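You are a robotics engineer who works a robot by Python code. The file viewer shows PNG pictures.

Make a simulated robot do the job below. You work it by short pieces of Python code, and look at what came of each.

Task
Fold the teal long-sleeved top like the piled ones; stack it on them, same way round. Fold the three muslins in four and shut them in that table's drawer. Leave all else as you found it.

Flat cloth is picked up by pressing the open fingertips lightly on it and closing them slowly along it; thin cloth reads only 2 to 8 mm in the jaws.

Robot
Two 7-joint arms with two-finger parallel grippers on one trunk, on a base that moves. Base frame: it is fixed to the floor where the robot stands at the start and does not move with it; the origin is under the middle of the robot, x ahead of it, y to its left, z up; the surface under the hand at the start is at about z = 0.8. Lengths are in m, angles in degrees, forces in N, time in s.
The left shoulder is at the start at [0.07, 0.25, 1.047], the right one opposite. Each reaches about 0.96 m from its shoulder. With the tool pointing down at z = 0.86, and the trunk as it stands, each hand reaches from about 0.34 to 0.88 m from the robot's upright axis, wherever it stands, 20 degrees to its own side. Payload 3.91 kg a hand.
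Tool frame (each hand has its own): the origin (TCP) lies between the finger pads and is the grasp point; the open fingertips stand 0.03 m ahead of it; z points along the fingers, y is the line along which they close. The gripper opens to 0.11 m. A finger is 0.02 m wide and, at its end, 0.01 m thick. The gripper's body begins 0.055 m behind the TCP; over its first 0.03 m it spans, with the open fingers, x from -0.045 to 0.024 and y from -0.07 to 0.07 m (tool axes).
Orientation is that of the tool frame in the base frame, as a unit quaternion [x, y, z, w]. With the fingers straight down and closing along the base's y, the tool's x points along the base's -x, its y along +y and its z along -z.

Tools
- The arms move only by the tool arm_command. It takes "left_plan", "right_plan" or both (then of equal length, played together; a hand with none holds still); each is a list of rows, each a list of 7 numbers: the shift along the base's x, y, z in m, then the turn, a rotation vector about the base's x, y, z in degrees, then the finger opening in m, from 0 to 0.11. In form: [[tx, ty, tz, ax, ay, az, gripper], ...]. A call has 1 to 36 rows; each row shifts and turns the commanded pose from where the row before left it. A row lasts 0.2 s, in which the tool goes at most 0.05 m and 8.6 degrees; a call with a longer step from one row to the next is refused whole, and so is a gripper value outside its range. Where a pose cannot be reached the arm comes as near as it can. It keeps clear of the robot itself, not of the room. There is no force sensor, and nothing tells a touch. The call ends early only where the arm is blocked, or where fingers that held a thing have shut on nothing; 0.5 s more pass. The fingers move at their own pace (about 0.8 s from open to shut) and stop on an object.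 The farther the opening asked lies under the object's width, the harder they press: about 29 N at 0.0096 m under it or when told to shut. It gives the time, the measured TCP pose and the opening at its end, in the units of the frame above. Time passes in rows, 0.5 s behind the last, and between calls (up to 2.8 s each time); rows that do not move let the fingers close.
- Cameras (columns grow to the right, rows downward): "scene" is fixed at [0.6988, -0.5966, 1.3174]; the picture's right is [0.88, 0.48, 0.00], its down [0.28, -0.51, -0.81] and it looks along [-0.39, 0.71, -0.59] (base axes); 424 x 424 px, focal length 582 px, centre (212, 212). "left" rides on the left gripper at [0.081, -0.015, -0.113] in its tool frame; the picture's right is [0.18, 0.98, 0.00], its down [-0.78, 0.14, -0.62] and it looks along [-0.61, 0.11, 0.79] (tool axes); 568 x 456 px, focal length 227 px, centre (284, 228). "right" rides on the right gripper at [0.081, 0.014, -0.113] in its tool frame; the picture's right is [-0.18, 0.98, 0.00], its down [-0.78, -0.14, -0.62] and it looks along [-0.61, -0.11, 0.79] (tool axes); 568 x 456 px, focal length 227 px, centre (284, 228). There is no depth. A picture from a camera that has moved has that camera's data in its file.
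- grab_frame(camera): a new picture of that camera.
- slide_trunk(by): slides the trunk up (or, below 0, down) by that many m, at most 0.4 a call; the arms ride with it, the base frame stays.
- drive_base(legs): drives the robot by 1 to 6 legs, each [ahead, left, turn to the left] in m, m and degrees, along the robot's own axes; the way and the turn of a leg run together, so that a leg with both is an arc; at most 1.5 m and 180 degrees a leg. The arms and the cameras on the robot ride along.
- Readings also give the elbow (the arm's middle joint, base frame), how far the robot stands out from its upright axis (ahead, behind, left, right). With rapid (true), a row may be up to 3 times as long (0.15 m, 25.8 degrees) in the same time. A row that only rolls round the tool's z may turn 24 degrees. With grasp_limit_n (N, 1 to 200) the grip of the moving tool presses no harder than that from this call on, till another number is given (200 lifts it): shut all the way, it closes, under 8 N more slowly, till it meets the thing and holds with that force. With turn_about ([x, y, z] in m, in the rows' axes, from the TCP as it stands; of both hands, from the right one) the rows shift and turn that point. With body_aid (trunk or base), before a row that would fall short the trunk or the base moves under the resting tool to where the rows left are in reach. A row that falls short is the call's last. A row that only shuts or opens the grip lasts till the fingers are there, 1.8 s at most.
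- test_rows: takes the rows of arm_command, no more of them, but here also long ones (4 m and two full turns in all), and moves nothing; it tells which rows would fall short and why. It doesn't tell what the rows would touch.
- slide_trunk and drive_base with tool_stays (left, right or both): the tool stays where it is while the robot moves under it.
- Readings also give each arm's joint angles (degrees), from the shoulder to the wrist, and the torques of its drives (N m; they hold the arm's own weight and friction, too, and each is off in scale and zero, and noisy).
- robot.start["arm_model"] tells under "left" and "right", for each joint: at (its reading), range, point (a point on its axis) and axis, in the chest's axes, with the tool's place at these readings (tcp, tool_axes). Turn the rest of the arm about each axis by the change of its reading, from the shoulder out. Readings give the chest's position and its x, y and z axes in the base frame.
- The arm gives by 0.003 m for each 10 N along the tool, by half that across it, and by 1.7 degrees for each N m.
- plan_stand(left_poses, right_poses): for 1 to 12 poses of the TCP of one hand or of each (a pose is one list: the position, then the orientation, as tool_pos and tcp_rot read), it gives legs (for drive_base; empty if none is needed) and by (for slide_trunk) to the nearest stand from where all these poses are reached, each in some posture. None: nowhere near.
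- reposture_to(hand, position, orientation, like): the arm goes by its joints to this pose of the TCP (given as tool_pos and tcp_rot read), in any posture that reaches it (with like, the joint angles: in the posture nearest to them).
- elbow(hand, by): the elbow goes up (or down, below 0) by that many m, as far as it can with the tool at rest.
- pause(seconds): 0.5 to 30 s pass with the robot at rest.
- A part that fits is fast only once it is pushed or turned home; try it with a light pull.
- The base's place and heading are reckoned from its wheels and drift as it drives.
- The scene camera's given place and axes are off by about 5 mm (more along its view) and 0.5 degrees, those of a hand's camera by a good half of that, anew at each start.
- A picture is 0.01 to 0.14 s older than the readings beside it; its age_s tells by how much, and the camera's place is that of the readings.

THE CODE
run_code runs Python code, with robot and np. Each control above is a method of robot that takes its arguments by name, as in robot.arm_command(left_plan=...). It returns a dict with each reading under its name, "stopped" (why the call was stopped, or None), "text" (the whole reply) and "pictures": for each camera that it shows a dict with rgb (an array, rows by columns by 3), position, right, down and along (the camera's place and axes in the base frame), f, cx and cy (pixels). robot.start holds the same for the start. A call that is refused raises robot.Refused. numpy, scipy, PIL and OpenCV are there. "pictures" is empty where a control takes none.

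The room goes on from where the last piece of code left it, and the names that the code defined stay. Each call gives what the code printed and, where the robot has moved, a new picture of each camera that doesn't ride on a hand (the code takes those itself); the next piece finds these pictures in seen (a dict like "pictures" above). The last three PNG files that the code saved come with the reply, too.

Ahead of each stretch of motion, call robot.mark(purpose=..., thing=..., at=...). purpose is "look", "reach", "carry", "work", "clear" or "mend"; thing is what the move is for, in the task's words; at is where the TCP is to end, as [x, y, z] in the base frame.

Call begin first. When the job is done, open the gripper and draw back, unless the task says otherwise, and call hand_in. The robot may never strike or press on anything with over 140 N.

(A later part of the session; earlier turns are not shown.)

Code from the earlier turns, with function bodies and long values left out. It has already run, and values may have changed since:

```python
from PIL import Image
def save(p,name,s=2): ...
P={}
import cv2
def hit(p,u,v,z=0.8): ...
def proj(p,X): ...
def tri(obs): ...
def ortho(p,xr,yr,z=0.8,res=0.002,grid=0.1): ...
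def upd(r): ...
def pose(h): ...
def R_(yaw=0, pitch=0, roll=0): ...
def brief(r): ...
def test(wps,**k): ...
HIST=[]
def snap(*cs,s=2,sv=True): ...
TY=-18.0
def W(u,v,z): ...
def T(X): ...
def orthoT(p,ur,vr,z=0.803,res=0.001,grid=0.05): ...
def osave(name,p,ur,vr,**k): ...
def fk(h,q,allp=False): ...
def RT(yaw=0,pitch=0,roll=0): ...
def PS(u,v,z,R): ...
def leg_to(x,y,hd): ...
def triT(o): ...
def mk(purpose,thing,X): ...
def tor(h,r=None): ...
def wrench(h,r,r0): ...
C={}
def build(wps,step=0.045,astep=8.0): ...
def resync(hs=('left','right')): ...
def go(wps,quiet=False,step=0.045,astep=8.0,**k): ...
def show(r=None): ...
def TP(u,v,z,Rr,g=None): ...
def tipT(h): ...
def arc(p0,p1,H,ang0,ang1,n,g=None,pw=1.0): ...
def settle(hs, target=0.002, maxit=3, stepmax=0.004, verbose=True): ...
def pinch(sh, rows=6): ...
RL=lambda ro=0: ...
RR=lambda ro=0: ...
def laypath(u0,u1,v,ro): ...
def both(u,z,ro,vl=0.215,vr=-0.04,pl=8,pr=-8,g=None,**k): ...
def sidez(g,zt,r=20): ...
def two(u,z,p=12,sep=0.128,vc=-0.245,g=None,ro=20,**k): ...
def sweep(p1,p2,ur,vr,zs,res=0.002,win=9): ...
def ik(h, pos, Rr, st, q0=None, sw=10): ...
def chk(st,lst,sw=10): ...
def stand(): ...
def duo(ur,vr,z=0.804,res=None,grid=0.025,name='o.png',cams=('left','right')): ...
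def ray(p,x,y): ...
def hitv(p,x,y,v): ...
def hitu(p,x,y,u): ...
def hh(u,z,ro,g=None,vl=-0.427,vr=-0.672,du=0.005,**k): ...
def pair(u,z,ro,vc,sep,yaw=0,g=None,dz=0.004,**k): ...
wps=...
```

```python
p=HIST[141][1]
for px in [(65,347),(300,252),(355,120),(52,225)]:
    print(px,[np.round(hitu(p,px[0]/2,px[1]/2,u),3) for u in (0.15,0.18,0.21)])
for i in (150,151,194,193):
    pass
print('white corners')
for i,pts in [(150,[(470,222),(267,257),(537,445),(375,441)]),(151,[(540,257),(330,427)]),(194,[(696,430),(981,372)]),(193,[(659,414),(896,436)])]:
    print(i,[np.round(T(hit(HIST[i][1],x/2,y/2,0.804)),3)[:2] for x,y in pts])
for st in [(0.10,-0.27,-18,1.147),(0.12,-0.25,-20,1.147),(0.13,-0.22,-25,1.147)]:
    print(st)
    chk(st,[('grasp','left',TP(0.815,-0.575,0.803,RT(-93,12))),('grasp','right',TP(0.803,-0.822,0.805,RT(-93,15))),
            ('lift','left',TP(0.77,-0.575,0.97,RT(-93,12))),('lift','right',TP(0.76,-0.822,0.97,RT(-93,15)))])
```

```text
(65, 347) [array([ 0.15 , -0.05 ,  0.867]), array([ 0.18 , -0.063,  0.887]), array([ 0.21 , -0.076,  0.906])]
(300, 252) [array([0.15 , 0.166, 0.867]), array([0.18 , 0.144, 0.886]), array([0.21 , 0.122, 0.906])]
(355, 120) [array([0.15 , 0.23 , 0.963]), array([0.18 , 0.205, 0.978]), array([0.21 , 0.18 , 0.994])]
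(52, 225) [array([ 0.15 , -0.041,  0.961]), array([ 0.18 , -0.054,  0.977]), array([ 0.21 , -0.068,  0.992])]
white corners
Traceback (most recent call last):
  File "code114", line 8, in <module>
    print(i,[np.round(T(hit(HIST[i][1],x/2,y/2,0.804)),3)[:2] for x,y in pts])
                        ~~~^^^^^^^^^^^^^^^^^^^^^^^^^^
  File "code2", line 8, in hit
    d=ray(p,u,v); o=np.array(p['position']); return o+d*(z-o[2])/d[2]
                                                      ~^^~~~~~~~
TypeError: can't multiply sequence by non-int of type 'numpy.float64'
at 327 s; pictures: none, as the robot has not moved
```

```python
def ray(p,x,y):
    return np.array(p['along'])+np.array(p['right'])*(x-p['cx'])/p['f']+np.array(p['down'])*(y-p['cy'])/p['f']
def rayT(p,x,y): return T(np.array(p['position'])),T(ray(p,x,y))
def hitv(p,x,y,v):
    o,d=rayT(p,x,y); return o+d*(v-o[1])/d[1]
def hitu(p,x,y,u):
    o,d=rayT(p,x,y); return o+d*(u-o[0])/d[0]
print(triT([(HIST[148][1],424/2,230/2),(HIST[149][1],686/2,232/2)]))
for i,pts in [(150,[(470,222),(267,257),(537,445),(375,441)]),(151,[(540,257),(330,427)]),(194,[(696,430),(981,372)]),(193,[(659,414),(896,436)])]:
    print(i,[np.round(T(hit(HIST[i][1],x/2,y/2,0.804)),3)[:2] for x,y in pts])
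# column front as seen by the left camera (base top is about z=0.3)
for z in (0.25,0.3,0.35): print('column foot',z,np.round(T(hit(HIST[164][1],200/2,112/2,z)),3))
for st in [(0.10,-0.27,-18,1.147),(0.12,-0.25,-20,1.147),(0.13,-0.22,-25,1.147)]:
    print(st)
    chk(st,[('grasp','left',TP(0.815,-0.575,0.803,RT(-93,12))),('grasp','right',TP(0.803,-0.822,0.805,RT(-93,15))),
            ('lift','left',TP(0.77,-0.575,0.97,RT(-93,12))),('lift','right',TP(0.76,-0.822,0.97,RT(-93,15)))])
```

```text
(array([ 0.3195, -0.2107,  1.986 ]), [array([142.5,  41.4]), array([-144.4,   46.4])])
150 [array([ 0.675, -0.546]), array([ 0.664, -0.82 ]), array([ 0.952, -0.562]), array([ 0.941, -0.838])]
151 [array([ 0.672, -0.546]), array([ 0.658, -0.827])]
194 [array([ 0.657, -0.83 ]), array([ 0.945, -0.854])]
193 [array([ 0.669, -0.547]), array([ 0.944, -0.564])]
column foot 0.25 [-0.135 -0.237  0.25 ]
column foot 0.3 [-0.104 -0.235  0.3  ]
column foot 0.35 [-0.072 -0.233  0.35 ]
(0.1, -0.27, -18, 1.147)
grasp      left  err 0.000 margin  14(J2) q [  82   -9 -103   26  106  -69  -42] el [ 0.58 -0.25  1.09] sw 10 wr [ 0.82 -0.53  1.02]
grasp      right err 0.000 margin  12(J4) q [  81    7 -100   14  -96   77  -95] el [ 0.45 -0.68  1.08] sw 10 wr [ 0.81 -0.77  1.02]
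lift       left  err 0.000 margin  23(J2) q [ 97   0 -98  50 106 -78 -26] el [ 0.61 -0.2   1.19] sw 10 wr [ 0.77 -0.53  1.19]
lift       right err 0.000 margin  24(J6) q [  97   24 -101   49  -95   91  -81] el [ 0.39 -0.78  1.19] sw 10 wr [ 0.76 -0.77  1.18]
(0.12, -0.25, -20, 1.147)
grasp      left  err 0.000 margin  17(J2) q [  83   -6 -103   34  104  -68  -36] el [ 0.62 -0.23  1.1 ] sw 10 wr [ 0.82 -0.53  1.02]
grasp      right err 0.000 margin  18(J4) q [  82    9 -100   20  -97   77  -93] el [ 0.45 -0.68  1.09] sw 10 wr [ 0.81 -0.77  1.02]
lift       left  err 0.000 margin  24(J2) q [ 97   1 -98  53 105 -77 -22] el [ 0.64 -0.18  1.19] sw 10 wr [ 0.77 -0.53  1.19]
lift       right err 0.000 margin  25(J6) q [  97   25 -101   50  -95   90  -82] el [ 0.39 -0.77  1.19] sw 10 wr [ 0.76 -0.77  1.18]
(0.13, -0.22, -25, 1.147)
grasp      left  err 0.000 margin  22(J2) q [  83   -1 -103   39  102  -67  -30] el [ 0.65 -0.21  1.1 ] sw 10 wr [ 0.82 -0.53  1.02]
grasp      right err 0.009 margin   4(J4) q [  82   -1 -128    6  -68   72 -103] el [ 0.45 -0.62  1.08] sw 10 wr [ 0.79 -0.76  1.02]
lift       left  err 0.000 margin  28(J2) q [ 97   5 -98  56 104 -76 -18] el [ 0.66 -0.18  1.2 ] sw 10 wr [ 0.77 -0.53  1.19]
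lift       right err 0.000 margin  26(J6) q [  96   17 -100   39  -95   89  -90] el [ 0.39 -0.73  1.19] sw 10 wr [ 0.76 -0.77  1.18]
at 327 s; pictures: none, as the robot has not moved
```

```python
def ray(p,x,y):
    d=np.array(p['along'])+np.array(p['right'])*(x-p['cx'])/p['f']+np.array(p['down'])*(y-p['cy'])/p['f']; return d/np.linalg.norm(d)
print(triT([(HIST[148][1],424/2,230/2),(HIST[149][1],686/2,232/2)]))
def drive(u,v,hd):
    X=W(u,v,0); leg=leg_to(X[0],X[1],TY+hd)
    r=upd(robot.drive_base(legs=[leg])); resync(); print('leg',np.round(leg,3),'stopped',r['stopped'],'stand',np.round(stand(),3)); return r
st=(0.15,-0.26,-18,1.147)
chk(st,[('grasp','left',TP(0.81,-0.575,0.803,RT(-93,8))),('grasp','right',TP(0.801,-0.822,0.805,RT(-93,12)))])
mk('reach','white muslin',W(0.801,-0.815,0.835))
drive(0.15,-0.26,-18)
wps=[{'left':TP(0.81,-0.575,0.865,RT(-93,8),0.062),'right':TP(0.801,-0.822,0.865,RT(-93,12),0.062)}]
test(wps); go(wps)
snap('left','right')
duo((0.62,1.0),(-0.90,-0.52),grid=0.05)
```

```text
(array([ 0.8084, -0.2498,  0.8883]), [array([ 0.1, -1.3]), array([0.2, 1.3])])
grasp      left  err 0.000 margin  17(J2) q [  84   -6 -103   41  100  -70  -28] el [ 0.64 -0.22  1.1 ] sw 10 wr [ 0.81 -0.54  1.02]
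grasp      right err 0.000 margin  37(J6) q [  83   24 -100   45  -97   78  -82] el [ 0.44 -0.77  1.1 ] sw 10 wr [ 0.8  -0.78  1.02]
leg [ 0.204 -0.018  6.9  ] stopped None stand [  0.139  -0.252 -17.8     1.146]
11 rows: every row is in reach
t 332.1 stopped None base [0.0545, -0.283, -35.8] chest z 1.1461
left tip [ 0.8111 -0.5751  0.8638] err [ 1.1 -0.1 -1.2] 0.1 gap 0.0604 q [89.9, -5.1, -102.7, 44.9, 102.4, -73.7, -26.6] el [ 0.65 -0.21  1.14]
right tip [ 0.8008 -0.8218  0.8647] err [-0.2  0.1 -0.2] 0.2 gap 0.0602 q [93.5, 25.7, -111.3, 49.3, -86.5, 78.7, -81.0] el [ 0.44 -0.78  1.16]
hist 199 .. 200
at 332 s; pictures: scene, left.png, right.png, o.png
```

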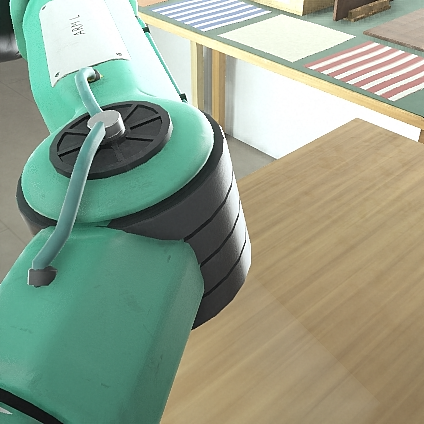

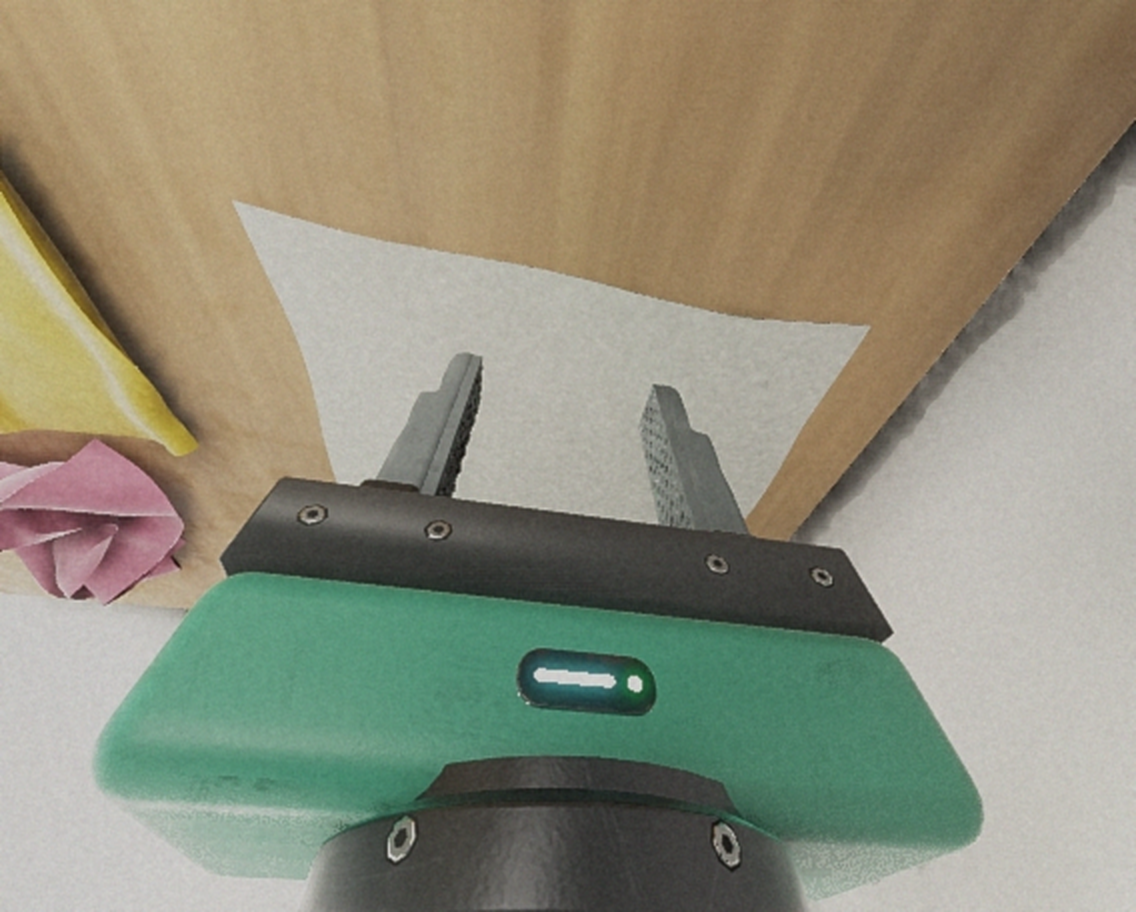

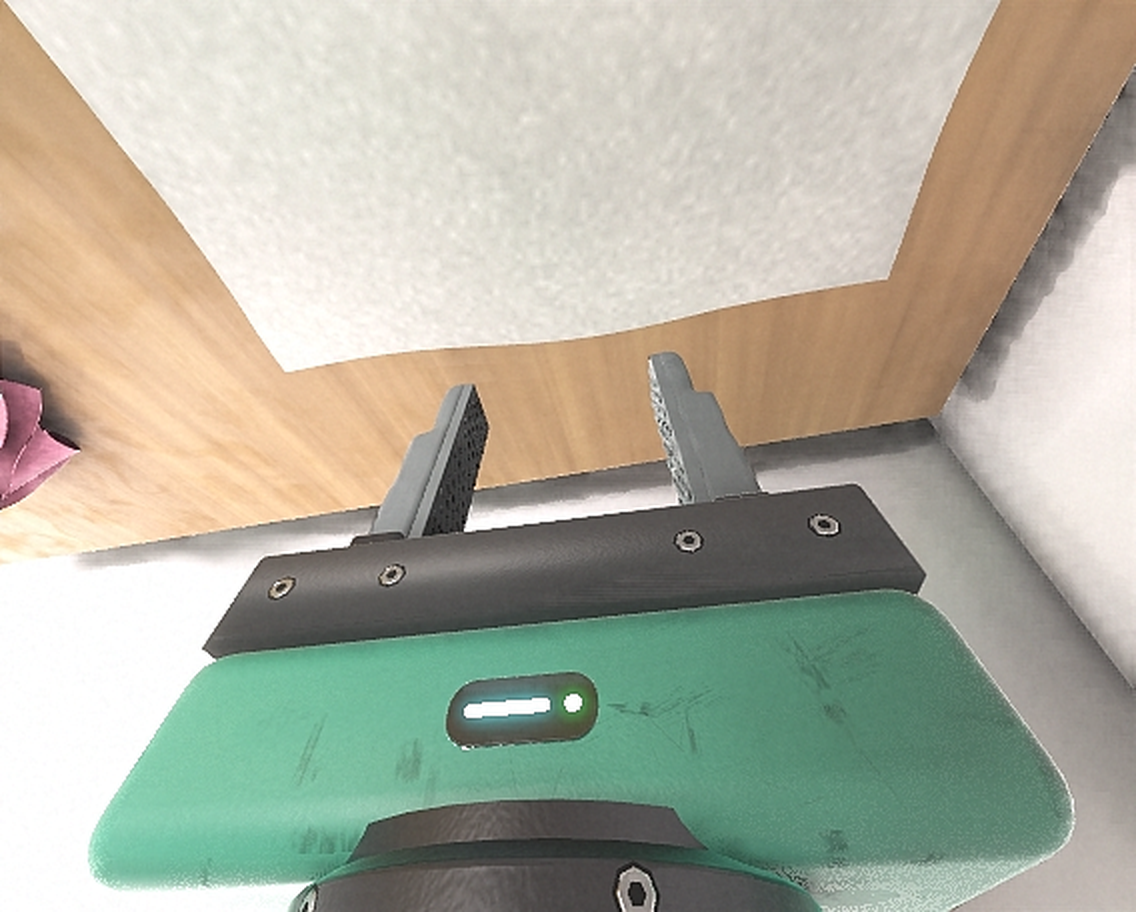

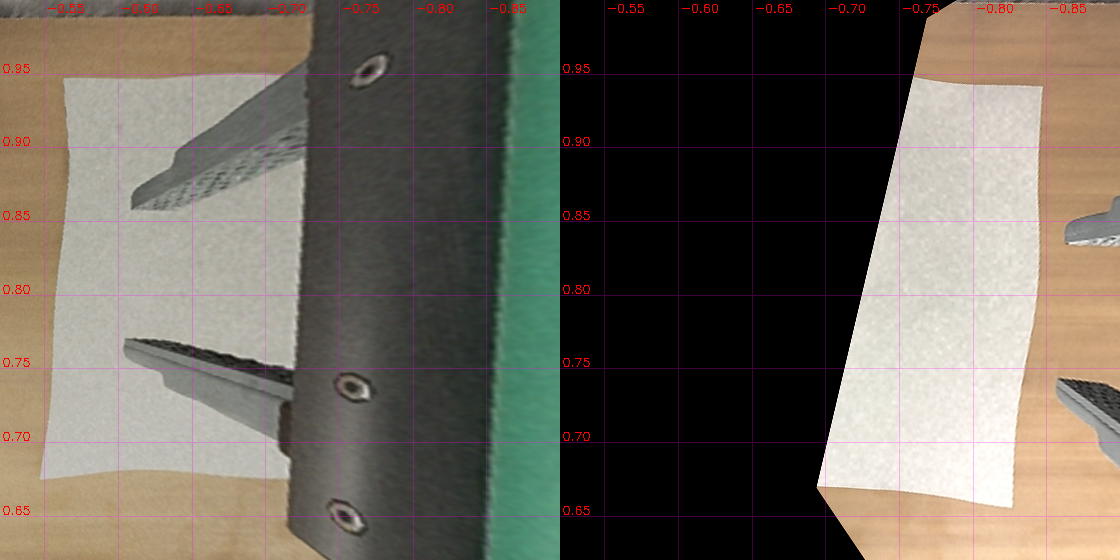

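```python
go([{'left':TP(0.810,-0.581,0.802,RT(-93,6),0.062),'right':TP(0.7995,-0.829,0.806,RT(-93,8),0.062),'n':3}])
def press(hs,target=0.0028):
    wp={}
    for h in hs:
        e=pose(h)[0][2]-C[h][0][2]
        if e<target-0.0009 or e>target+0.002: wp[h]=(C[h][0]-np.array([0,0,target-e+(0.001 if e<0.0009 else 0)]),None,None)
    if wp: go([wp])
    return bool(wp)
press(['left','right'])
snap('left','right')
```

```text
t 333.2 stopped None base [0.0545, -0.283, -35.8] chest z 1.1462
left tip [ 0.8105 -0.5807  0.8022] err [0.4 0.2 0.2] 0.3 gap 0.0602 q [83.9, -9.7, -103.5, 36.3, 99.2, -72.5, -30.0] el [ 0.63 -0.24  1.1 ]
right tip [ 0.7995 -0.8291  0.8072] err [-0.1 -0.2  1.2] 0.4 gap 0.0602 q [87.6, 25.1, -109.3, 43.8, -84.8, 74.3, -85.3] el [ 0.44 -0.77  1.12]
t 333.5 stopped None base [0.0545, -0.283, -35.8] chest z 1.1462
left tip [ 0.8107 -0.5809  0.802 ] err [0.7 0.1 3.6] 0.2 gap 0.0604 q [83.7, -10.0, -103.3, 35.5, 99.3, -72.7, -30.4] el [ 0.63 -0.24  1.1 ]
right tip [ 0.7994 -0.8289  0.8071] err [-0.3 -0.   2.7] 0.4 gap 0.0602 q [87.5, 25.0, -109.3, 43.6, -84.7, 74.3, -85.4] el [ 0.44 -0.77  1.12]
hist 201 .. 202
at 334 s; pictures: scene, left.png, right.png
```

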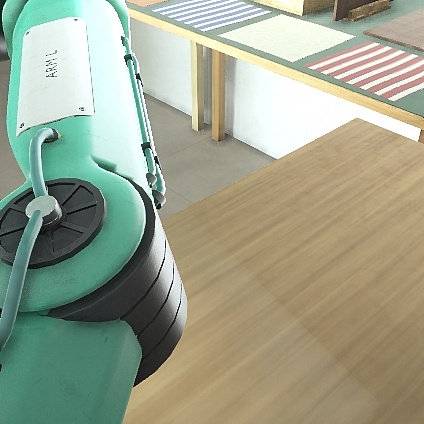

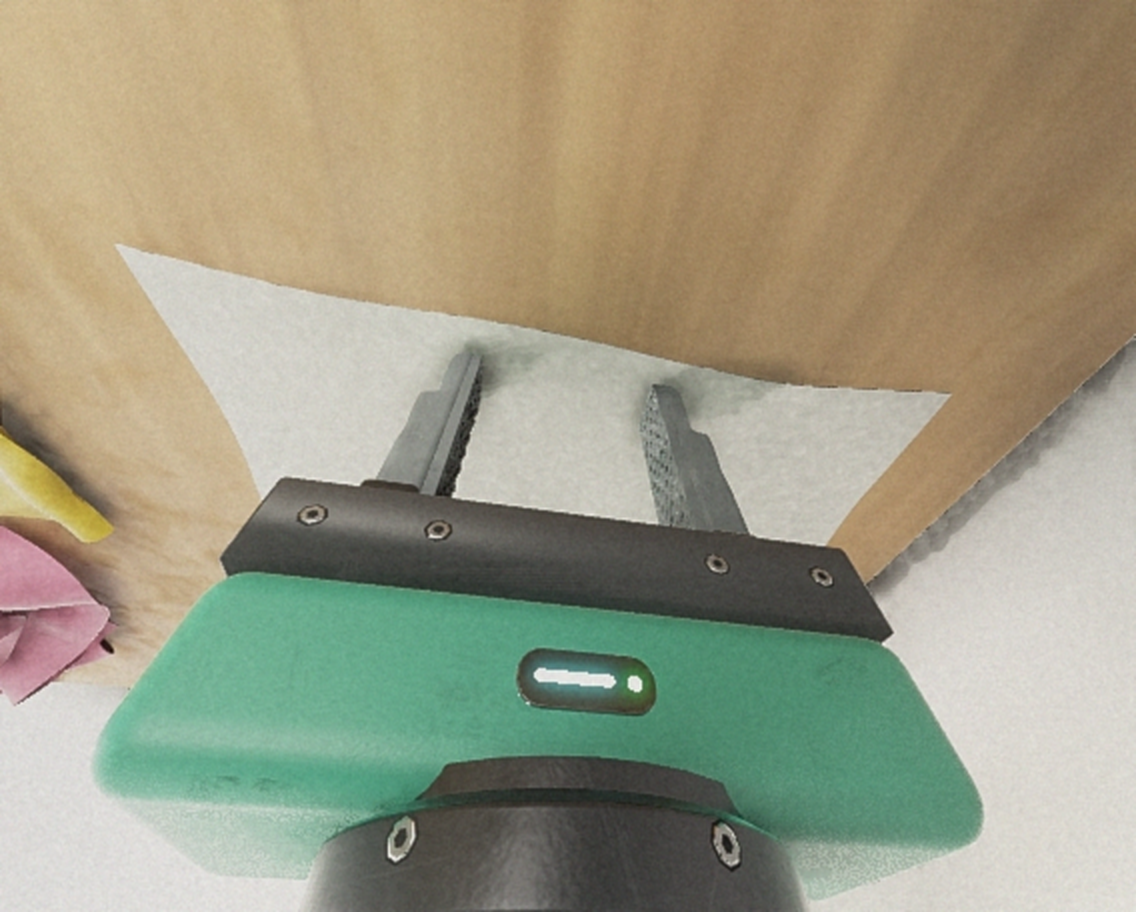

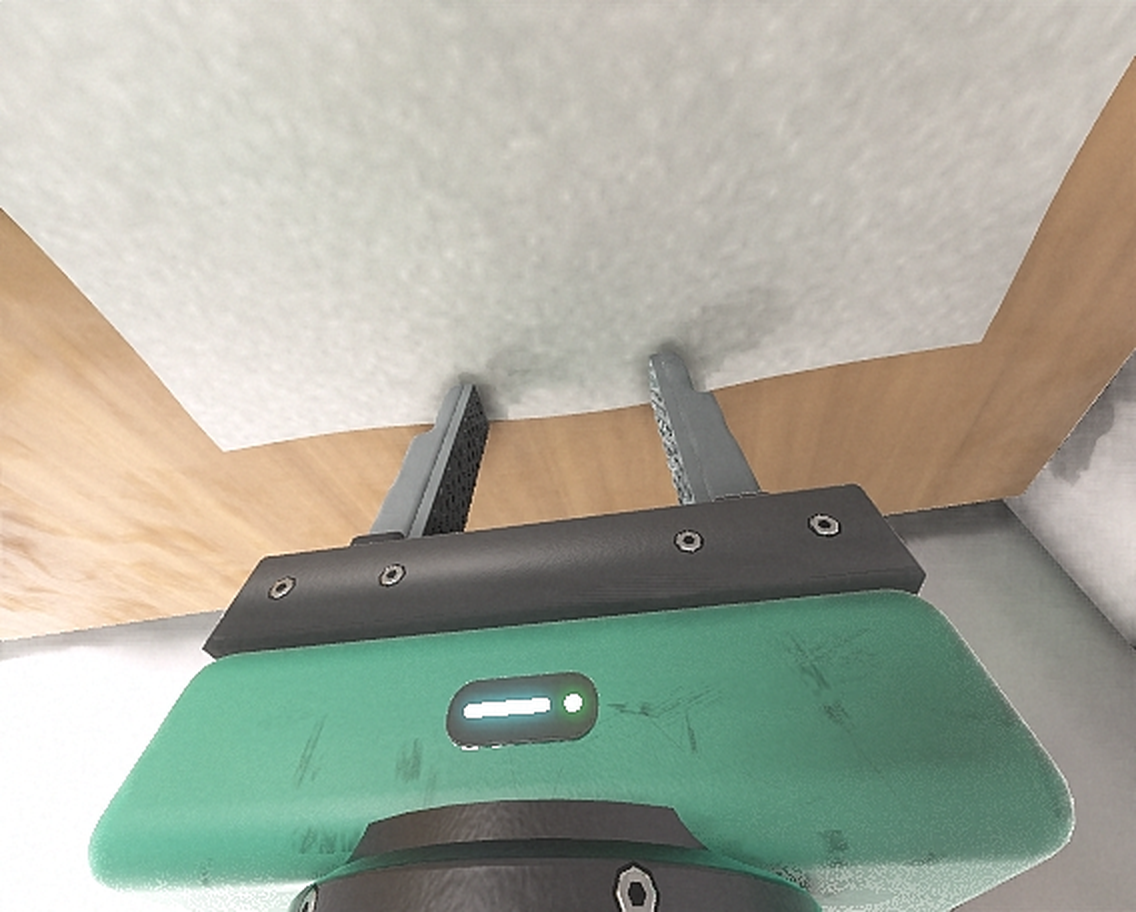

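```python
for c,pts in [('left',[(116,243),(951,394),(478,355),(655,385)]),('right',[(224,451),(983,342),(472,385),(652,355)])]:
    print(c,[np.round(T(hit(P[c],x/2,y/2,0.803 if c=='left' else 0.806)),3)[:2] for x,y in pts])
pinch({'left':(0,0,0),'right':(0,0,0)},rows=9)
snap('left','right')
duo((0.62,1.0),(-0.90,-0.52),grid=0.05)
```

```text
left [array([ 0.677, -0.546]), array([ 0.944, -0.561]), array([ 0.779, -0.568]), array([ 0.841, -0.572])]
right [array([ 0.659, -0.825]), array([ 0.941, -0.845]), array([ 0.766, -0.819]), array([ 0.83 , -0.822])]
t 365.1 stopped None base [0.0545, -0.283, -35.8] chest z 1.1466
left tip [ 0.811  -0.5819  0.8022] err [ 0.9 -0.8  3.8] 0.3 gap 0.0027 q [84.1, -10.0, -104.5, 35.8, 100.4, -71.9, -30.1] el [ 0.63 -0.24  1.1 ]
right tip [ 0.7993 -0.8293  0.8071] err [-0.3 -0.3  2.7] 0.2 gap 0.0027 q [87.4, 24.7, -109.3, 43.1, -84.8, 74.6, -85.6] el [ 0.44 -0.77  1.12]
hist 203 .. 204
at 365 s; pictures: scene, left.png, right.png, o.png
```

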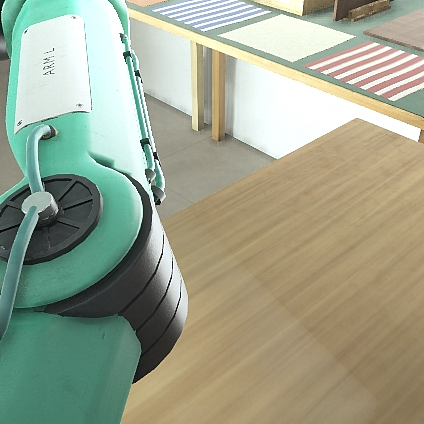

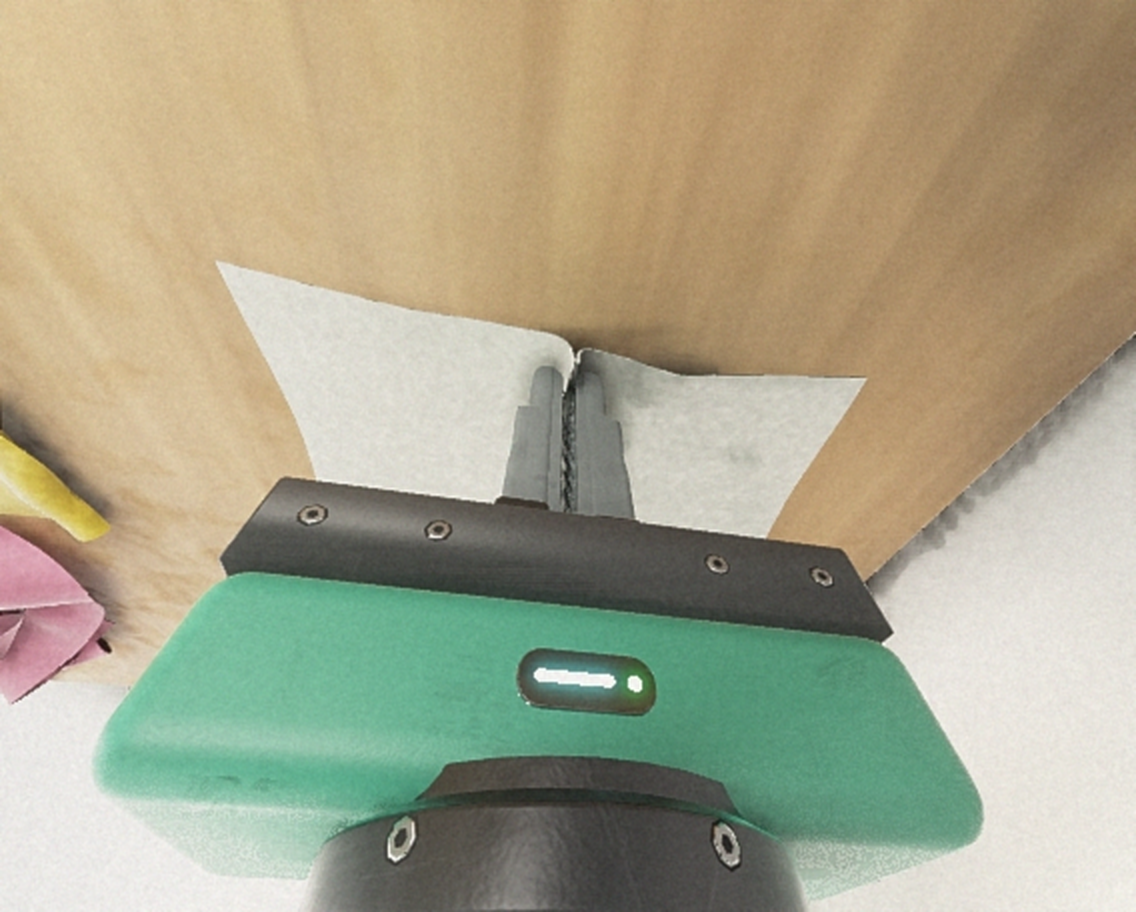

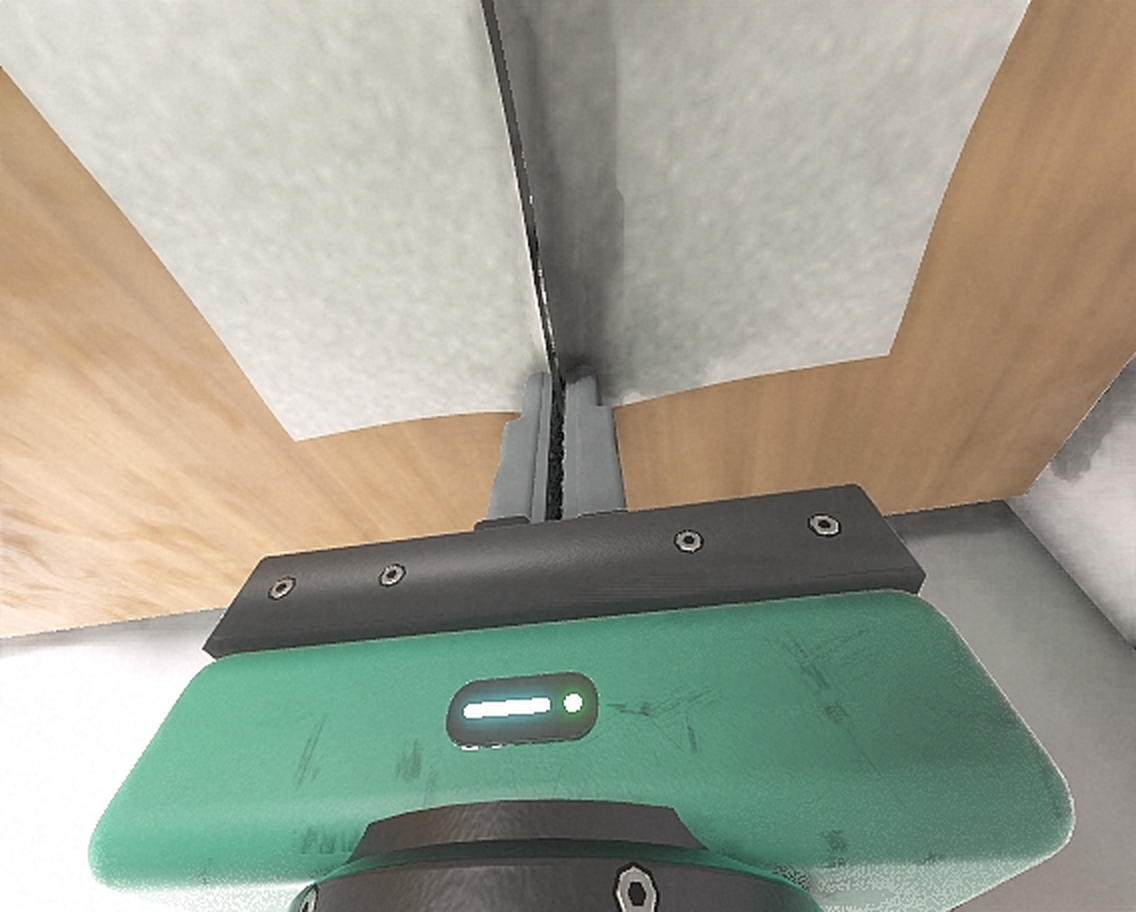

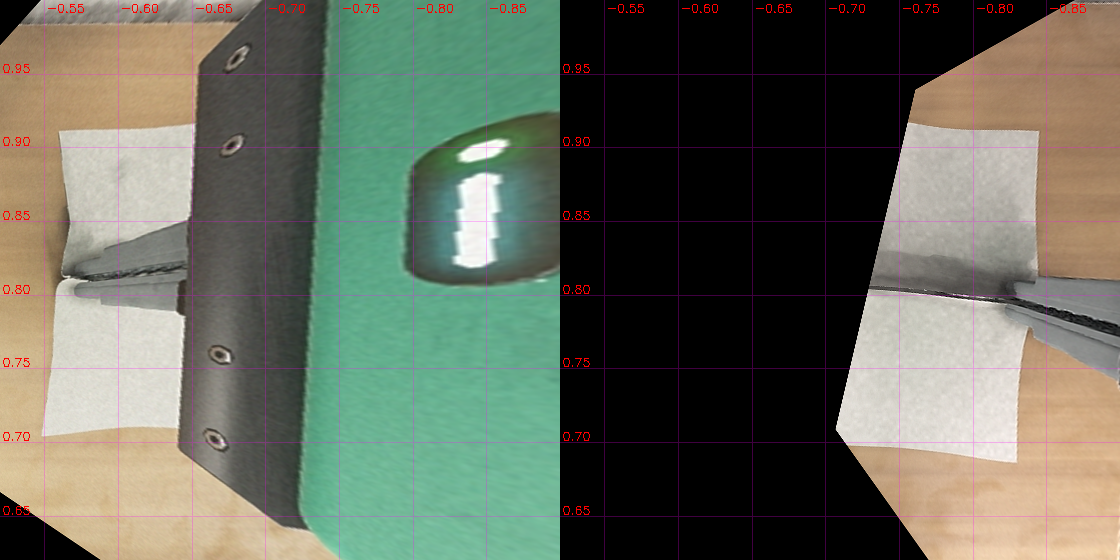

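```python
def pw(u,z,ro,vc,sep,yaw=0,g=None,dz=0.005,pl=6,pr=8,**k):
    a=np.radians(yaw); d=np.array([-np.sin(a),np.cos(a)])*sep/2
    w={'left':TP(u+d[0],vc+d[1],z,RT(-90+yaw,pl,ro),g),'right':TP(u-d[0],vc-d[1],z+dz,RT(-90+yaw,pr,ro),g)}; w.update(k); return w
mk('work','white muslin',W(0.55,-0.345,0.86))
wps=[pw(0.803,0.86,0,-0.7055,0.248,-2.7,n=2),pw(0.795,1.0,0,-0.70,0.249,-2.7,n=4)]
test(wps); go(wps)
snap('left','right')
st=(-0.08,-0.17,-15,1.147)
chk(st,[(str(i),h,w[h]) for i,w in enumerate([pw(0.66,0.96,15,-0.22,0.249),pw(0.55,0.835,48,-0.22,0.249)]) for h in ['left','right']])
```

```text
6 rows: every row is in reach
t 366.8 stopped None base [0.0545, -0.283, -35.8] chest z 1.1466
left tip [ 0.8018 -0.5765  0.9991] err [ 0.8 -0.9 -0.9] 0.3 gap 0.0027 q [100.3, -5.6, -98.8, 45.2, 106.4, -84.6, -25.1] el [ 0.64 -0.21  1.21]
right tip [ 0.7888 -0.8242  1.0053] err [-0.3  0.2  0.3] 0.3 gap 0.0027 q [103.8, 28.4, -107.8, 50.9, -81.7, 89.8, -84.3] el [ 0.41 -0.79  1.23]
hist 205 .. 206
0          left  err 0.000 margin  43(J3) q [ 102   44 -104   91   88  -72  -29] el [0.4  0.24 1.21] sw 10 wr [ 0.6  -0.07  1.17]
0          right err 0.000 margin  26(J2) q [ 96   3 -98  58 -96  81 -48] el [ 0.3  -0.53  1.19] sw 10 wr [ 0.6  -0.31  1.18]
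1          left  err 0.000 margin  20(J4) q [  82   51 -110  124   20  -73   15] el [0.38 0.28 1.1 ] sw 10 wr [ 0.39 -0.07  0.98]
1          right err 0.000 margin  13(J5) q [  85   20 -109  104 -151   72    2] el [ 0.26 -0.64  1.11] sw 10 wr [ 0.39 -0.31  0.99]
at 368 s; pictures: scene, left.png, right.png
```

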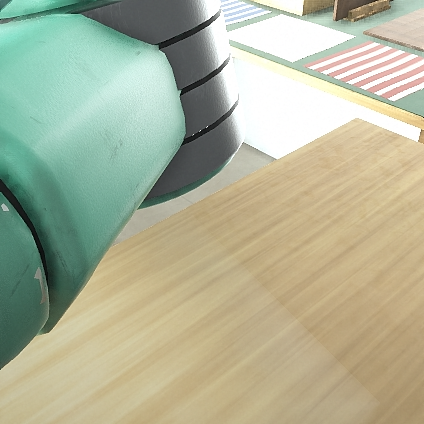

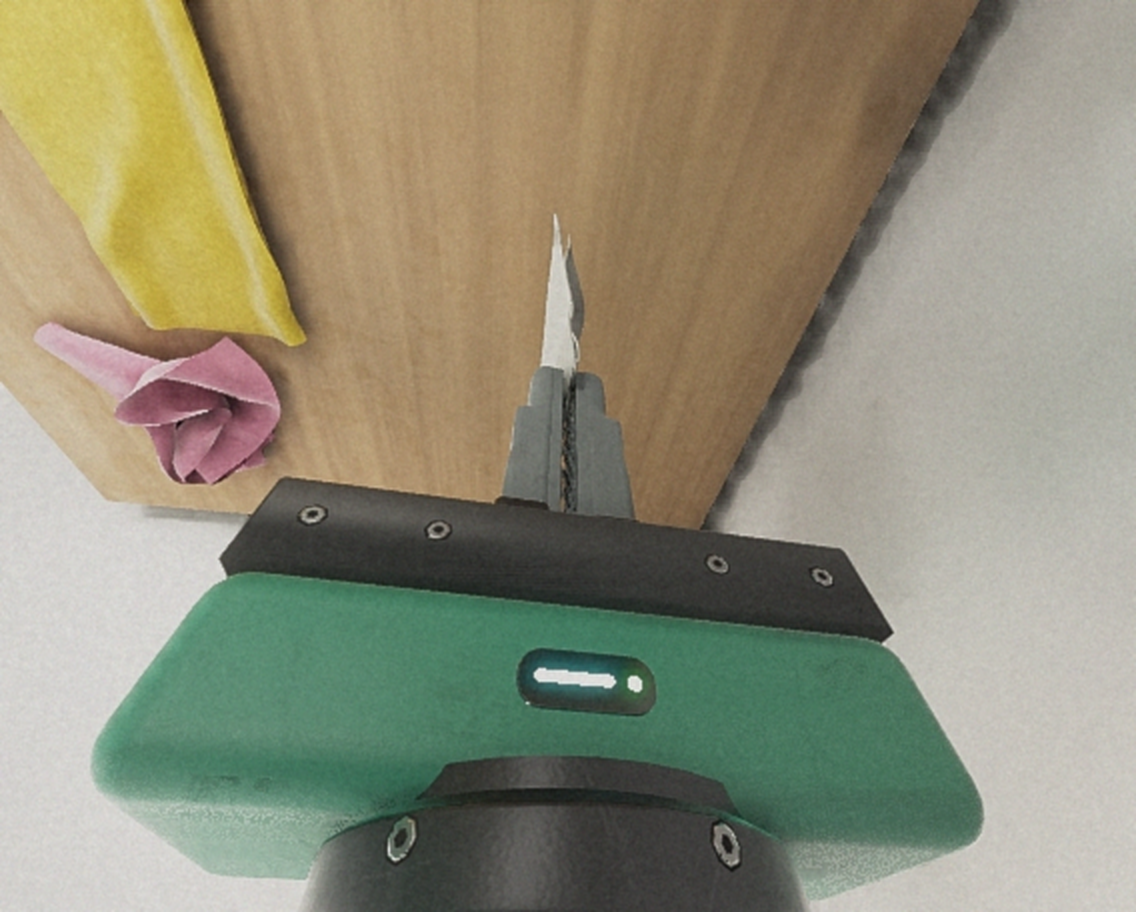

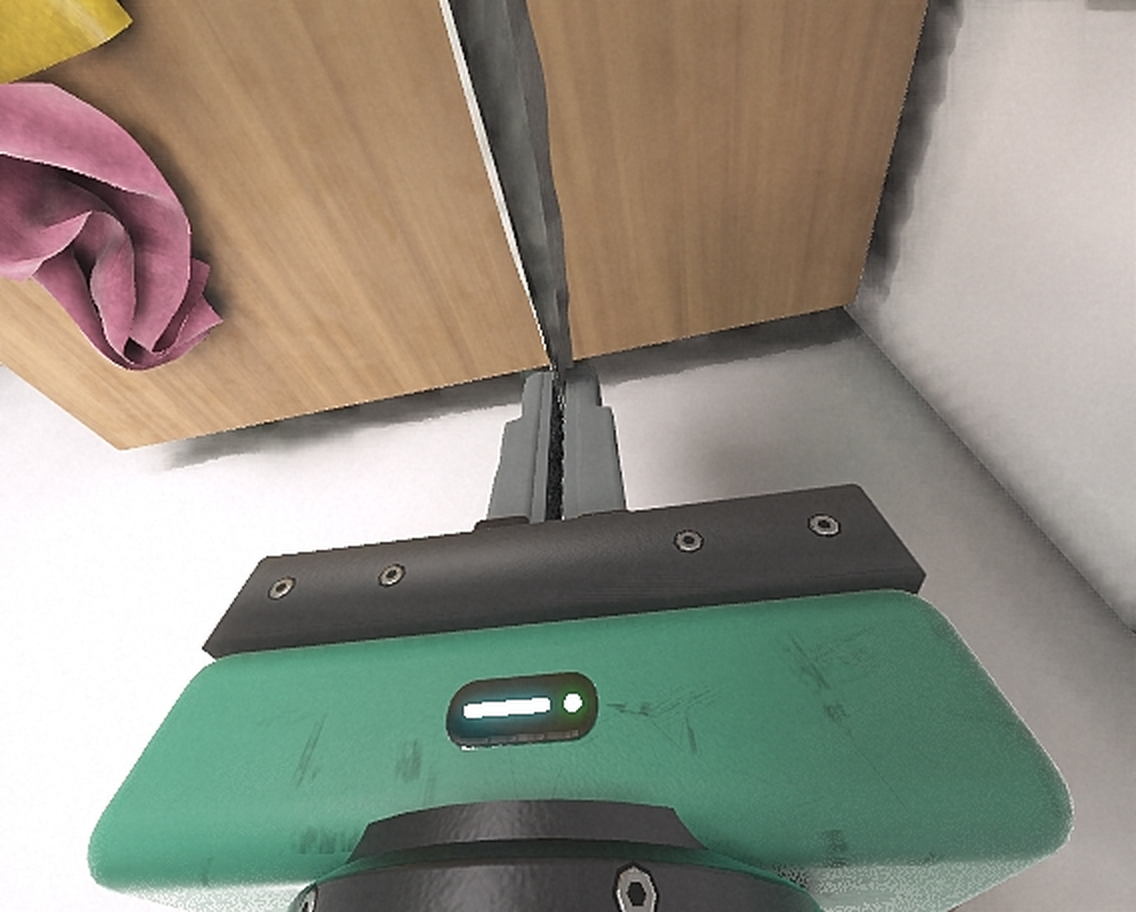

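```python
drive(-0.08,-0.17,-15); show()
wps=[pw(0.655,0.985,12,-0.30,0.249,0),pw(0.655,0.94,22,-0.225,0.249,n=2),pw(0.635,0.908,28,-0.22,0.249,n=2),pw(0.592,0.868,35,-0.22,0.249,n=2),pw(0.545,0.836,42,-0.22,0.249,n=3)]
test(wps); go(wps)
snap('left','right')
duo((0.42,0.76),(-0.42,-0.02),grid=0.05)
```

```text
leg [-0.234  0.017  2.8  ] stopped None stand [ -0.079  -0.174 -14.8     1.147]
t 370.1 stopped None base [-0.1292, -0.1414, -32.8] chest z 1.1466
left tip [ 0.5977 -0.4598  0.9985] err [0. 0. 0.] 0.0 gap 0.0027 q [100.2, -5.8, -98.7, 44.8, 106.5, -84.9, -25.4] el [ 0.42 -0.11  1.21]
right tip [ 0.5978 -0.7081  1.0039] err [0. 0. 0.] 0.0 gap 0.0027 q [103.8, 28.4, -107.9, 50.8, -81.7, 89.8, -84.4] el [ 0.22 -0.69  1.23]
16 rows: every row is in reach
t 374.7 stopped None base [-0.1291, -0.1415, -32.8] chest z 1.146
left tip [ 0.5448 -0.0944  0.8372] err [-0.1  1.3  1.2] 0.4 gap 0.0027 q [91.1, 51.2, -117.1, 125.7, 29.0, -69.6, 16.8] el [0.39 0.27 1.14]
right tip [ 0.5445 -0.3441  0.842 ] err [-0.4  0.4  1. ] 0.2 gap 0.0027 q [97.2, 15.1, -119.9, 104.6, -137.7, 65.9, 8.1] el [ 0.28 -0.62  1.18]
hist 207 .. 208
at 375 s; pictures: scene, left.png, right.png, o.png
```

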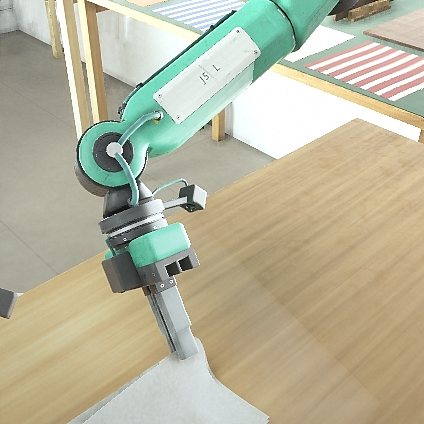

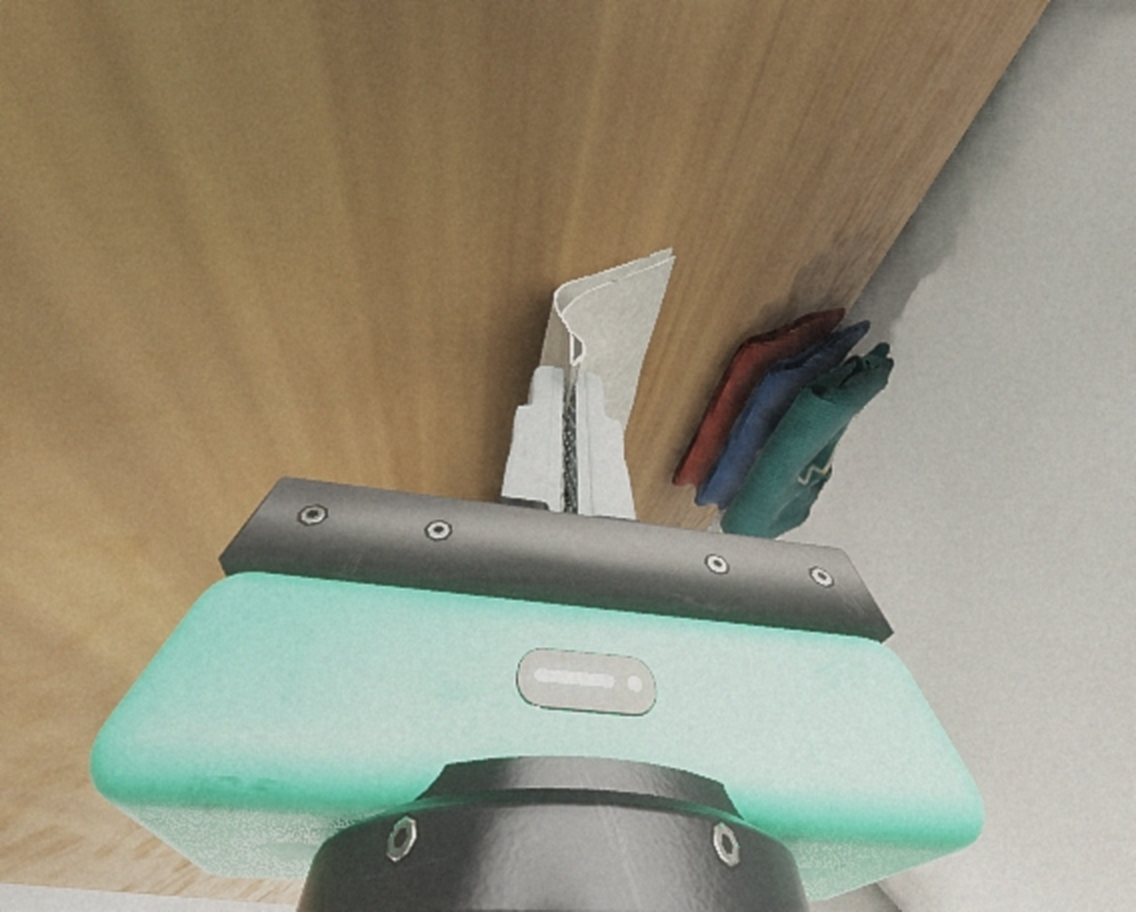

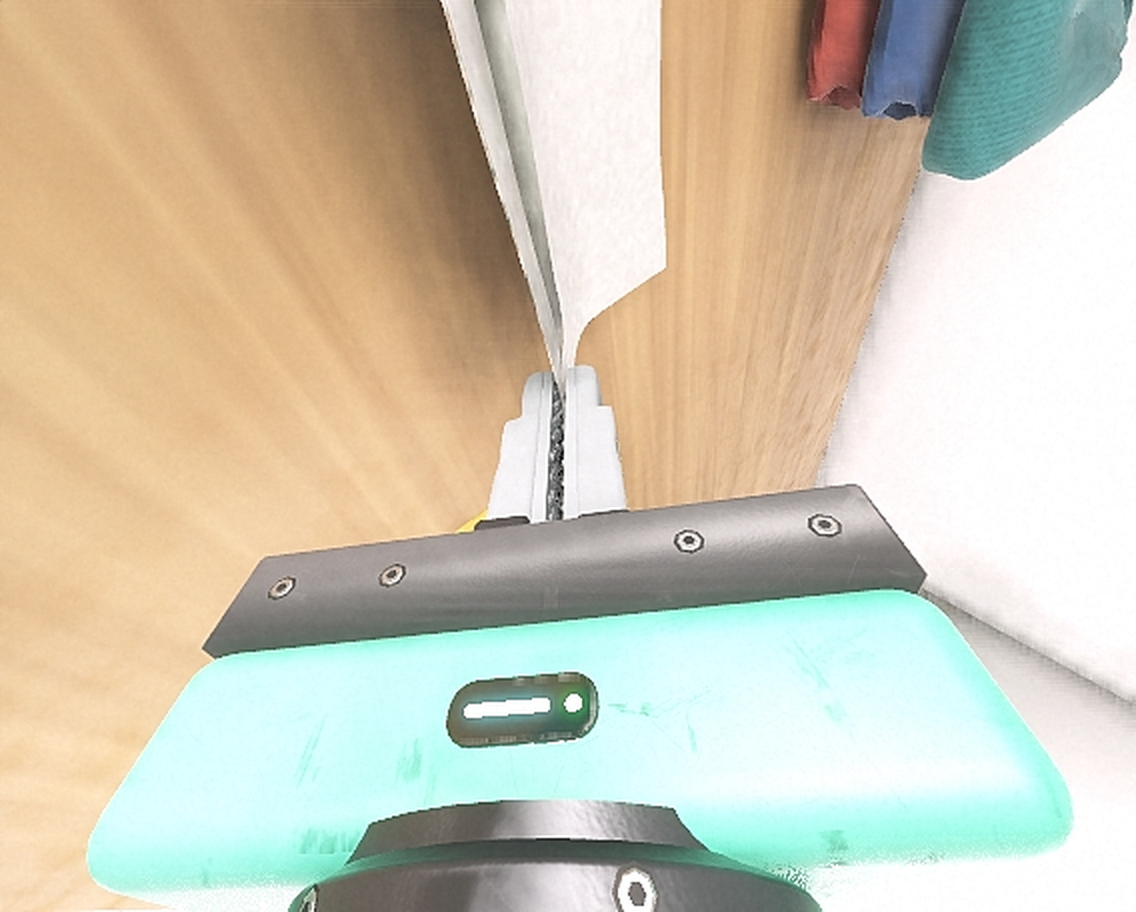

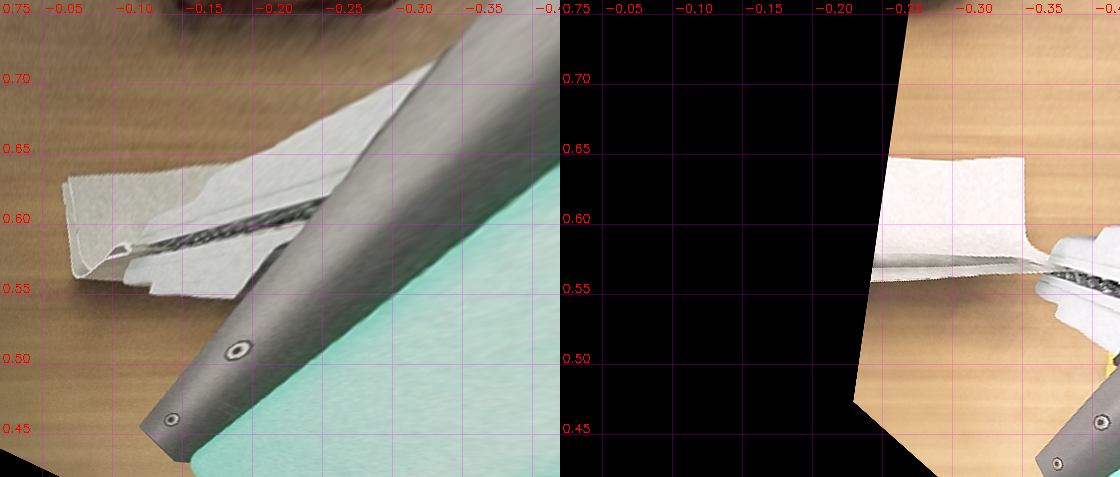

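```python
mk('clear','white muslin',W(0.47,-0.36,0.92))
wps=[pw(0.538,0.834,40,-0.22,0.249,g=0.02,n=2),pw(0.50,0.833,32,-0.22,0.249,g=0.022,n=2),
     {'left':TP(0.485,-0.09,0.87,RT(-90,0,18),0.03),'right':TP(0.48,-0.36,0.875,RT(-90,4,18),0.03),'n':2},
     {'left':TP(0.56,-0.12,1.0,RT(-90,-15,0),0.05),'right':TP(0.42,-0.66,0.95,RT(-75,0,0),0.05)}]
test(wps); go(wps[:3],quiet=True); mk('reach','pink muslin',W(0.38,-0.72,0.84)); go(wps[3:])
snap('left','right')
duo((0.30,0.72),(-0.46,-0.02),grid=0.05,cams=('left',),name='o.png')
def crop(i,c,r=0.15,s=500):
    p=HIST[i][1]; uv,w=proj(p,W(*c)); h=int(r/w*p['f']); x,y=int(uv[0]),int(uv[1])
    im=cv2.copyMakeBorder(p['rgb'],300,300,300,300,cv2.BORDER_CONSTANT)[300+y-h:300+y+h,300+x-h:300+x+h]
    im=cv2.resize(im,(s,s),interpolation=cv2.INTER_CUBIC); cv2.putText(im,str(i),(5,20),0,0.7,(0,0,255),2); return im
ims=[crop(i,(0.465,-0.79,0.825),0.125) for i in (151,198,205,206,194,len(HIST)-1)]
Image.fromarray(np.vstack([np.hstack(ims[:3]),np.hstack(ims[3:])])).save('z.png')
```

```text
14 rows: every row is in reach
t 379.5 stopped None base [-0.1291, -0.1415, -32.8] chest z 1.1473
left tip [ 0.5593 -0.1176  1.0001] err [-0.8  2.4  0.1] 0.2 gap 0.0507 q [109.0, 34.6, -106.6, 94.9, 100.2, -97.5, -18.1] el [0.42 0.17 1.25]
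right tip [ 0.4194 -0.6587  0.9507] err [-0.6  1.4  0.7] 0.3 gap 0.0505 q [111.5, 53.7, -115.9, 97.6, -78.8, 80.1, -80.1] el [ 0.08 -0.79  1.23]
hist 209 .. 210
at 380 s; pictures: scene, right.png, o.png, z.png
```

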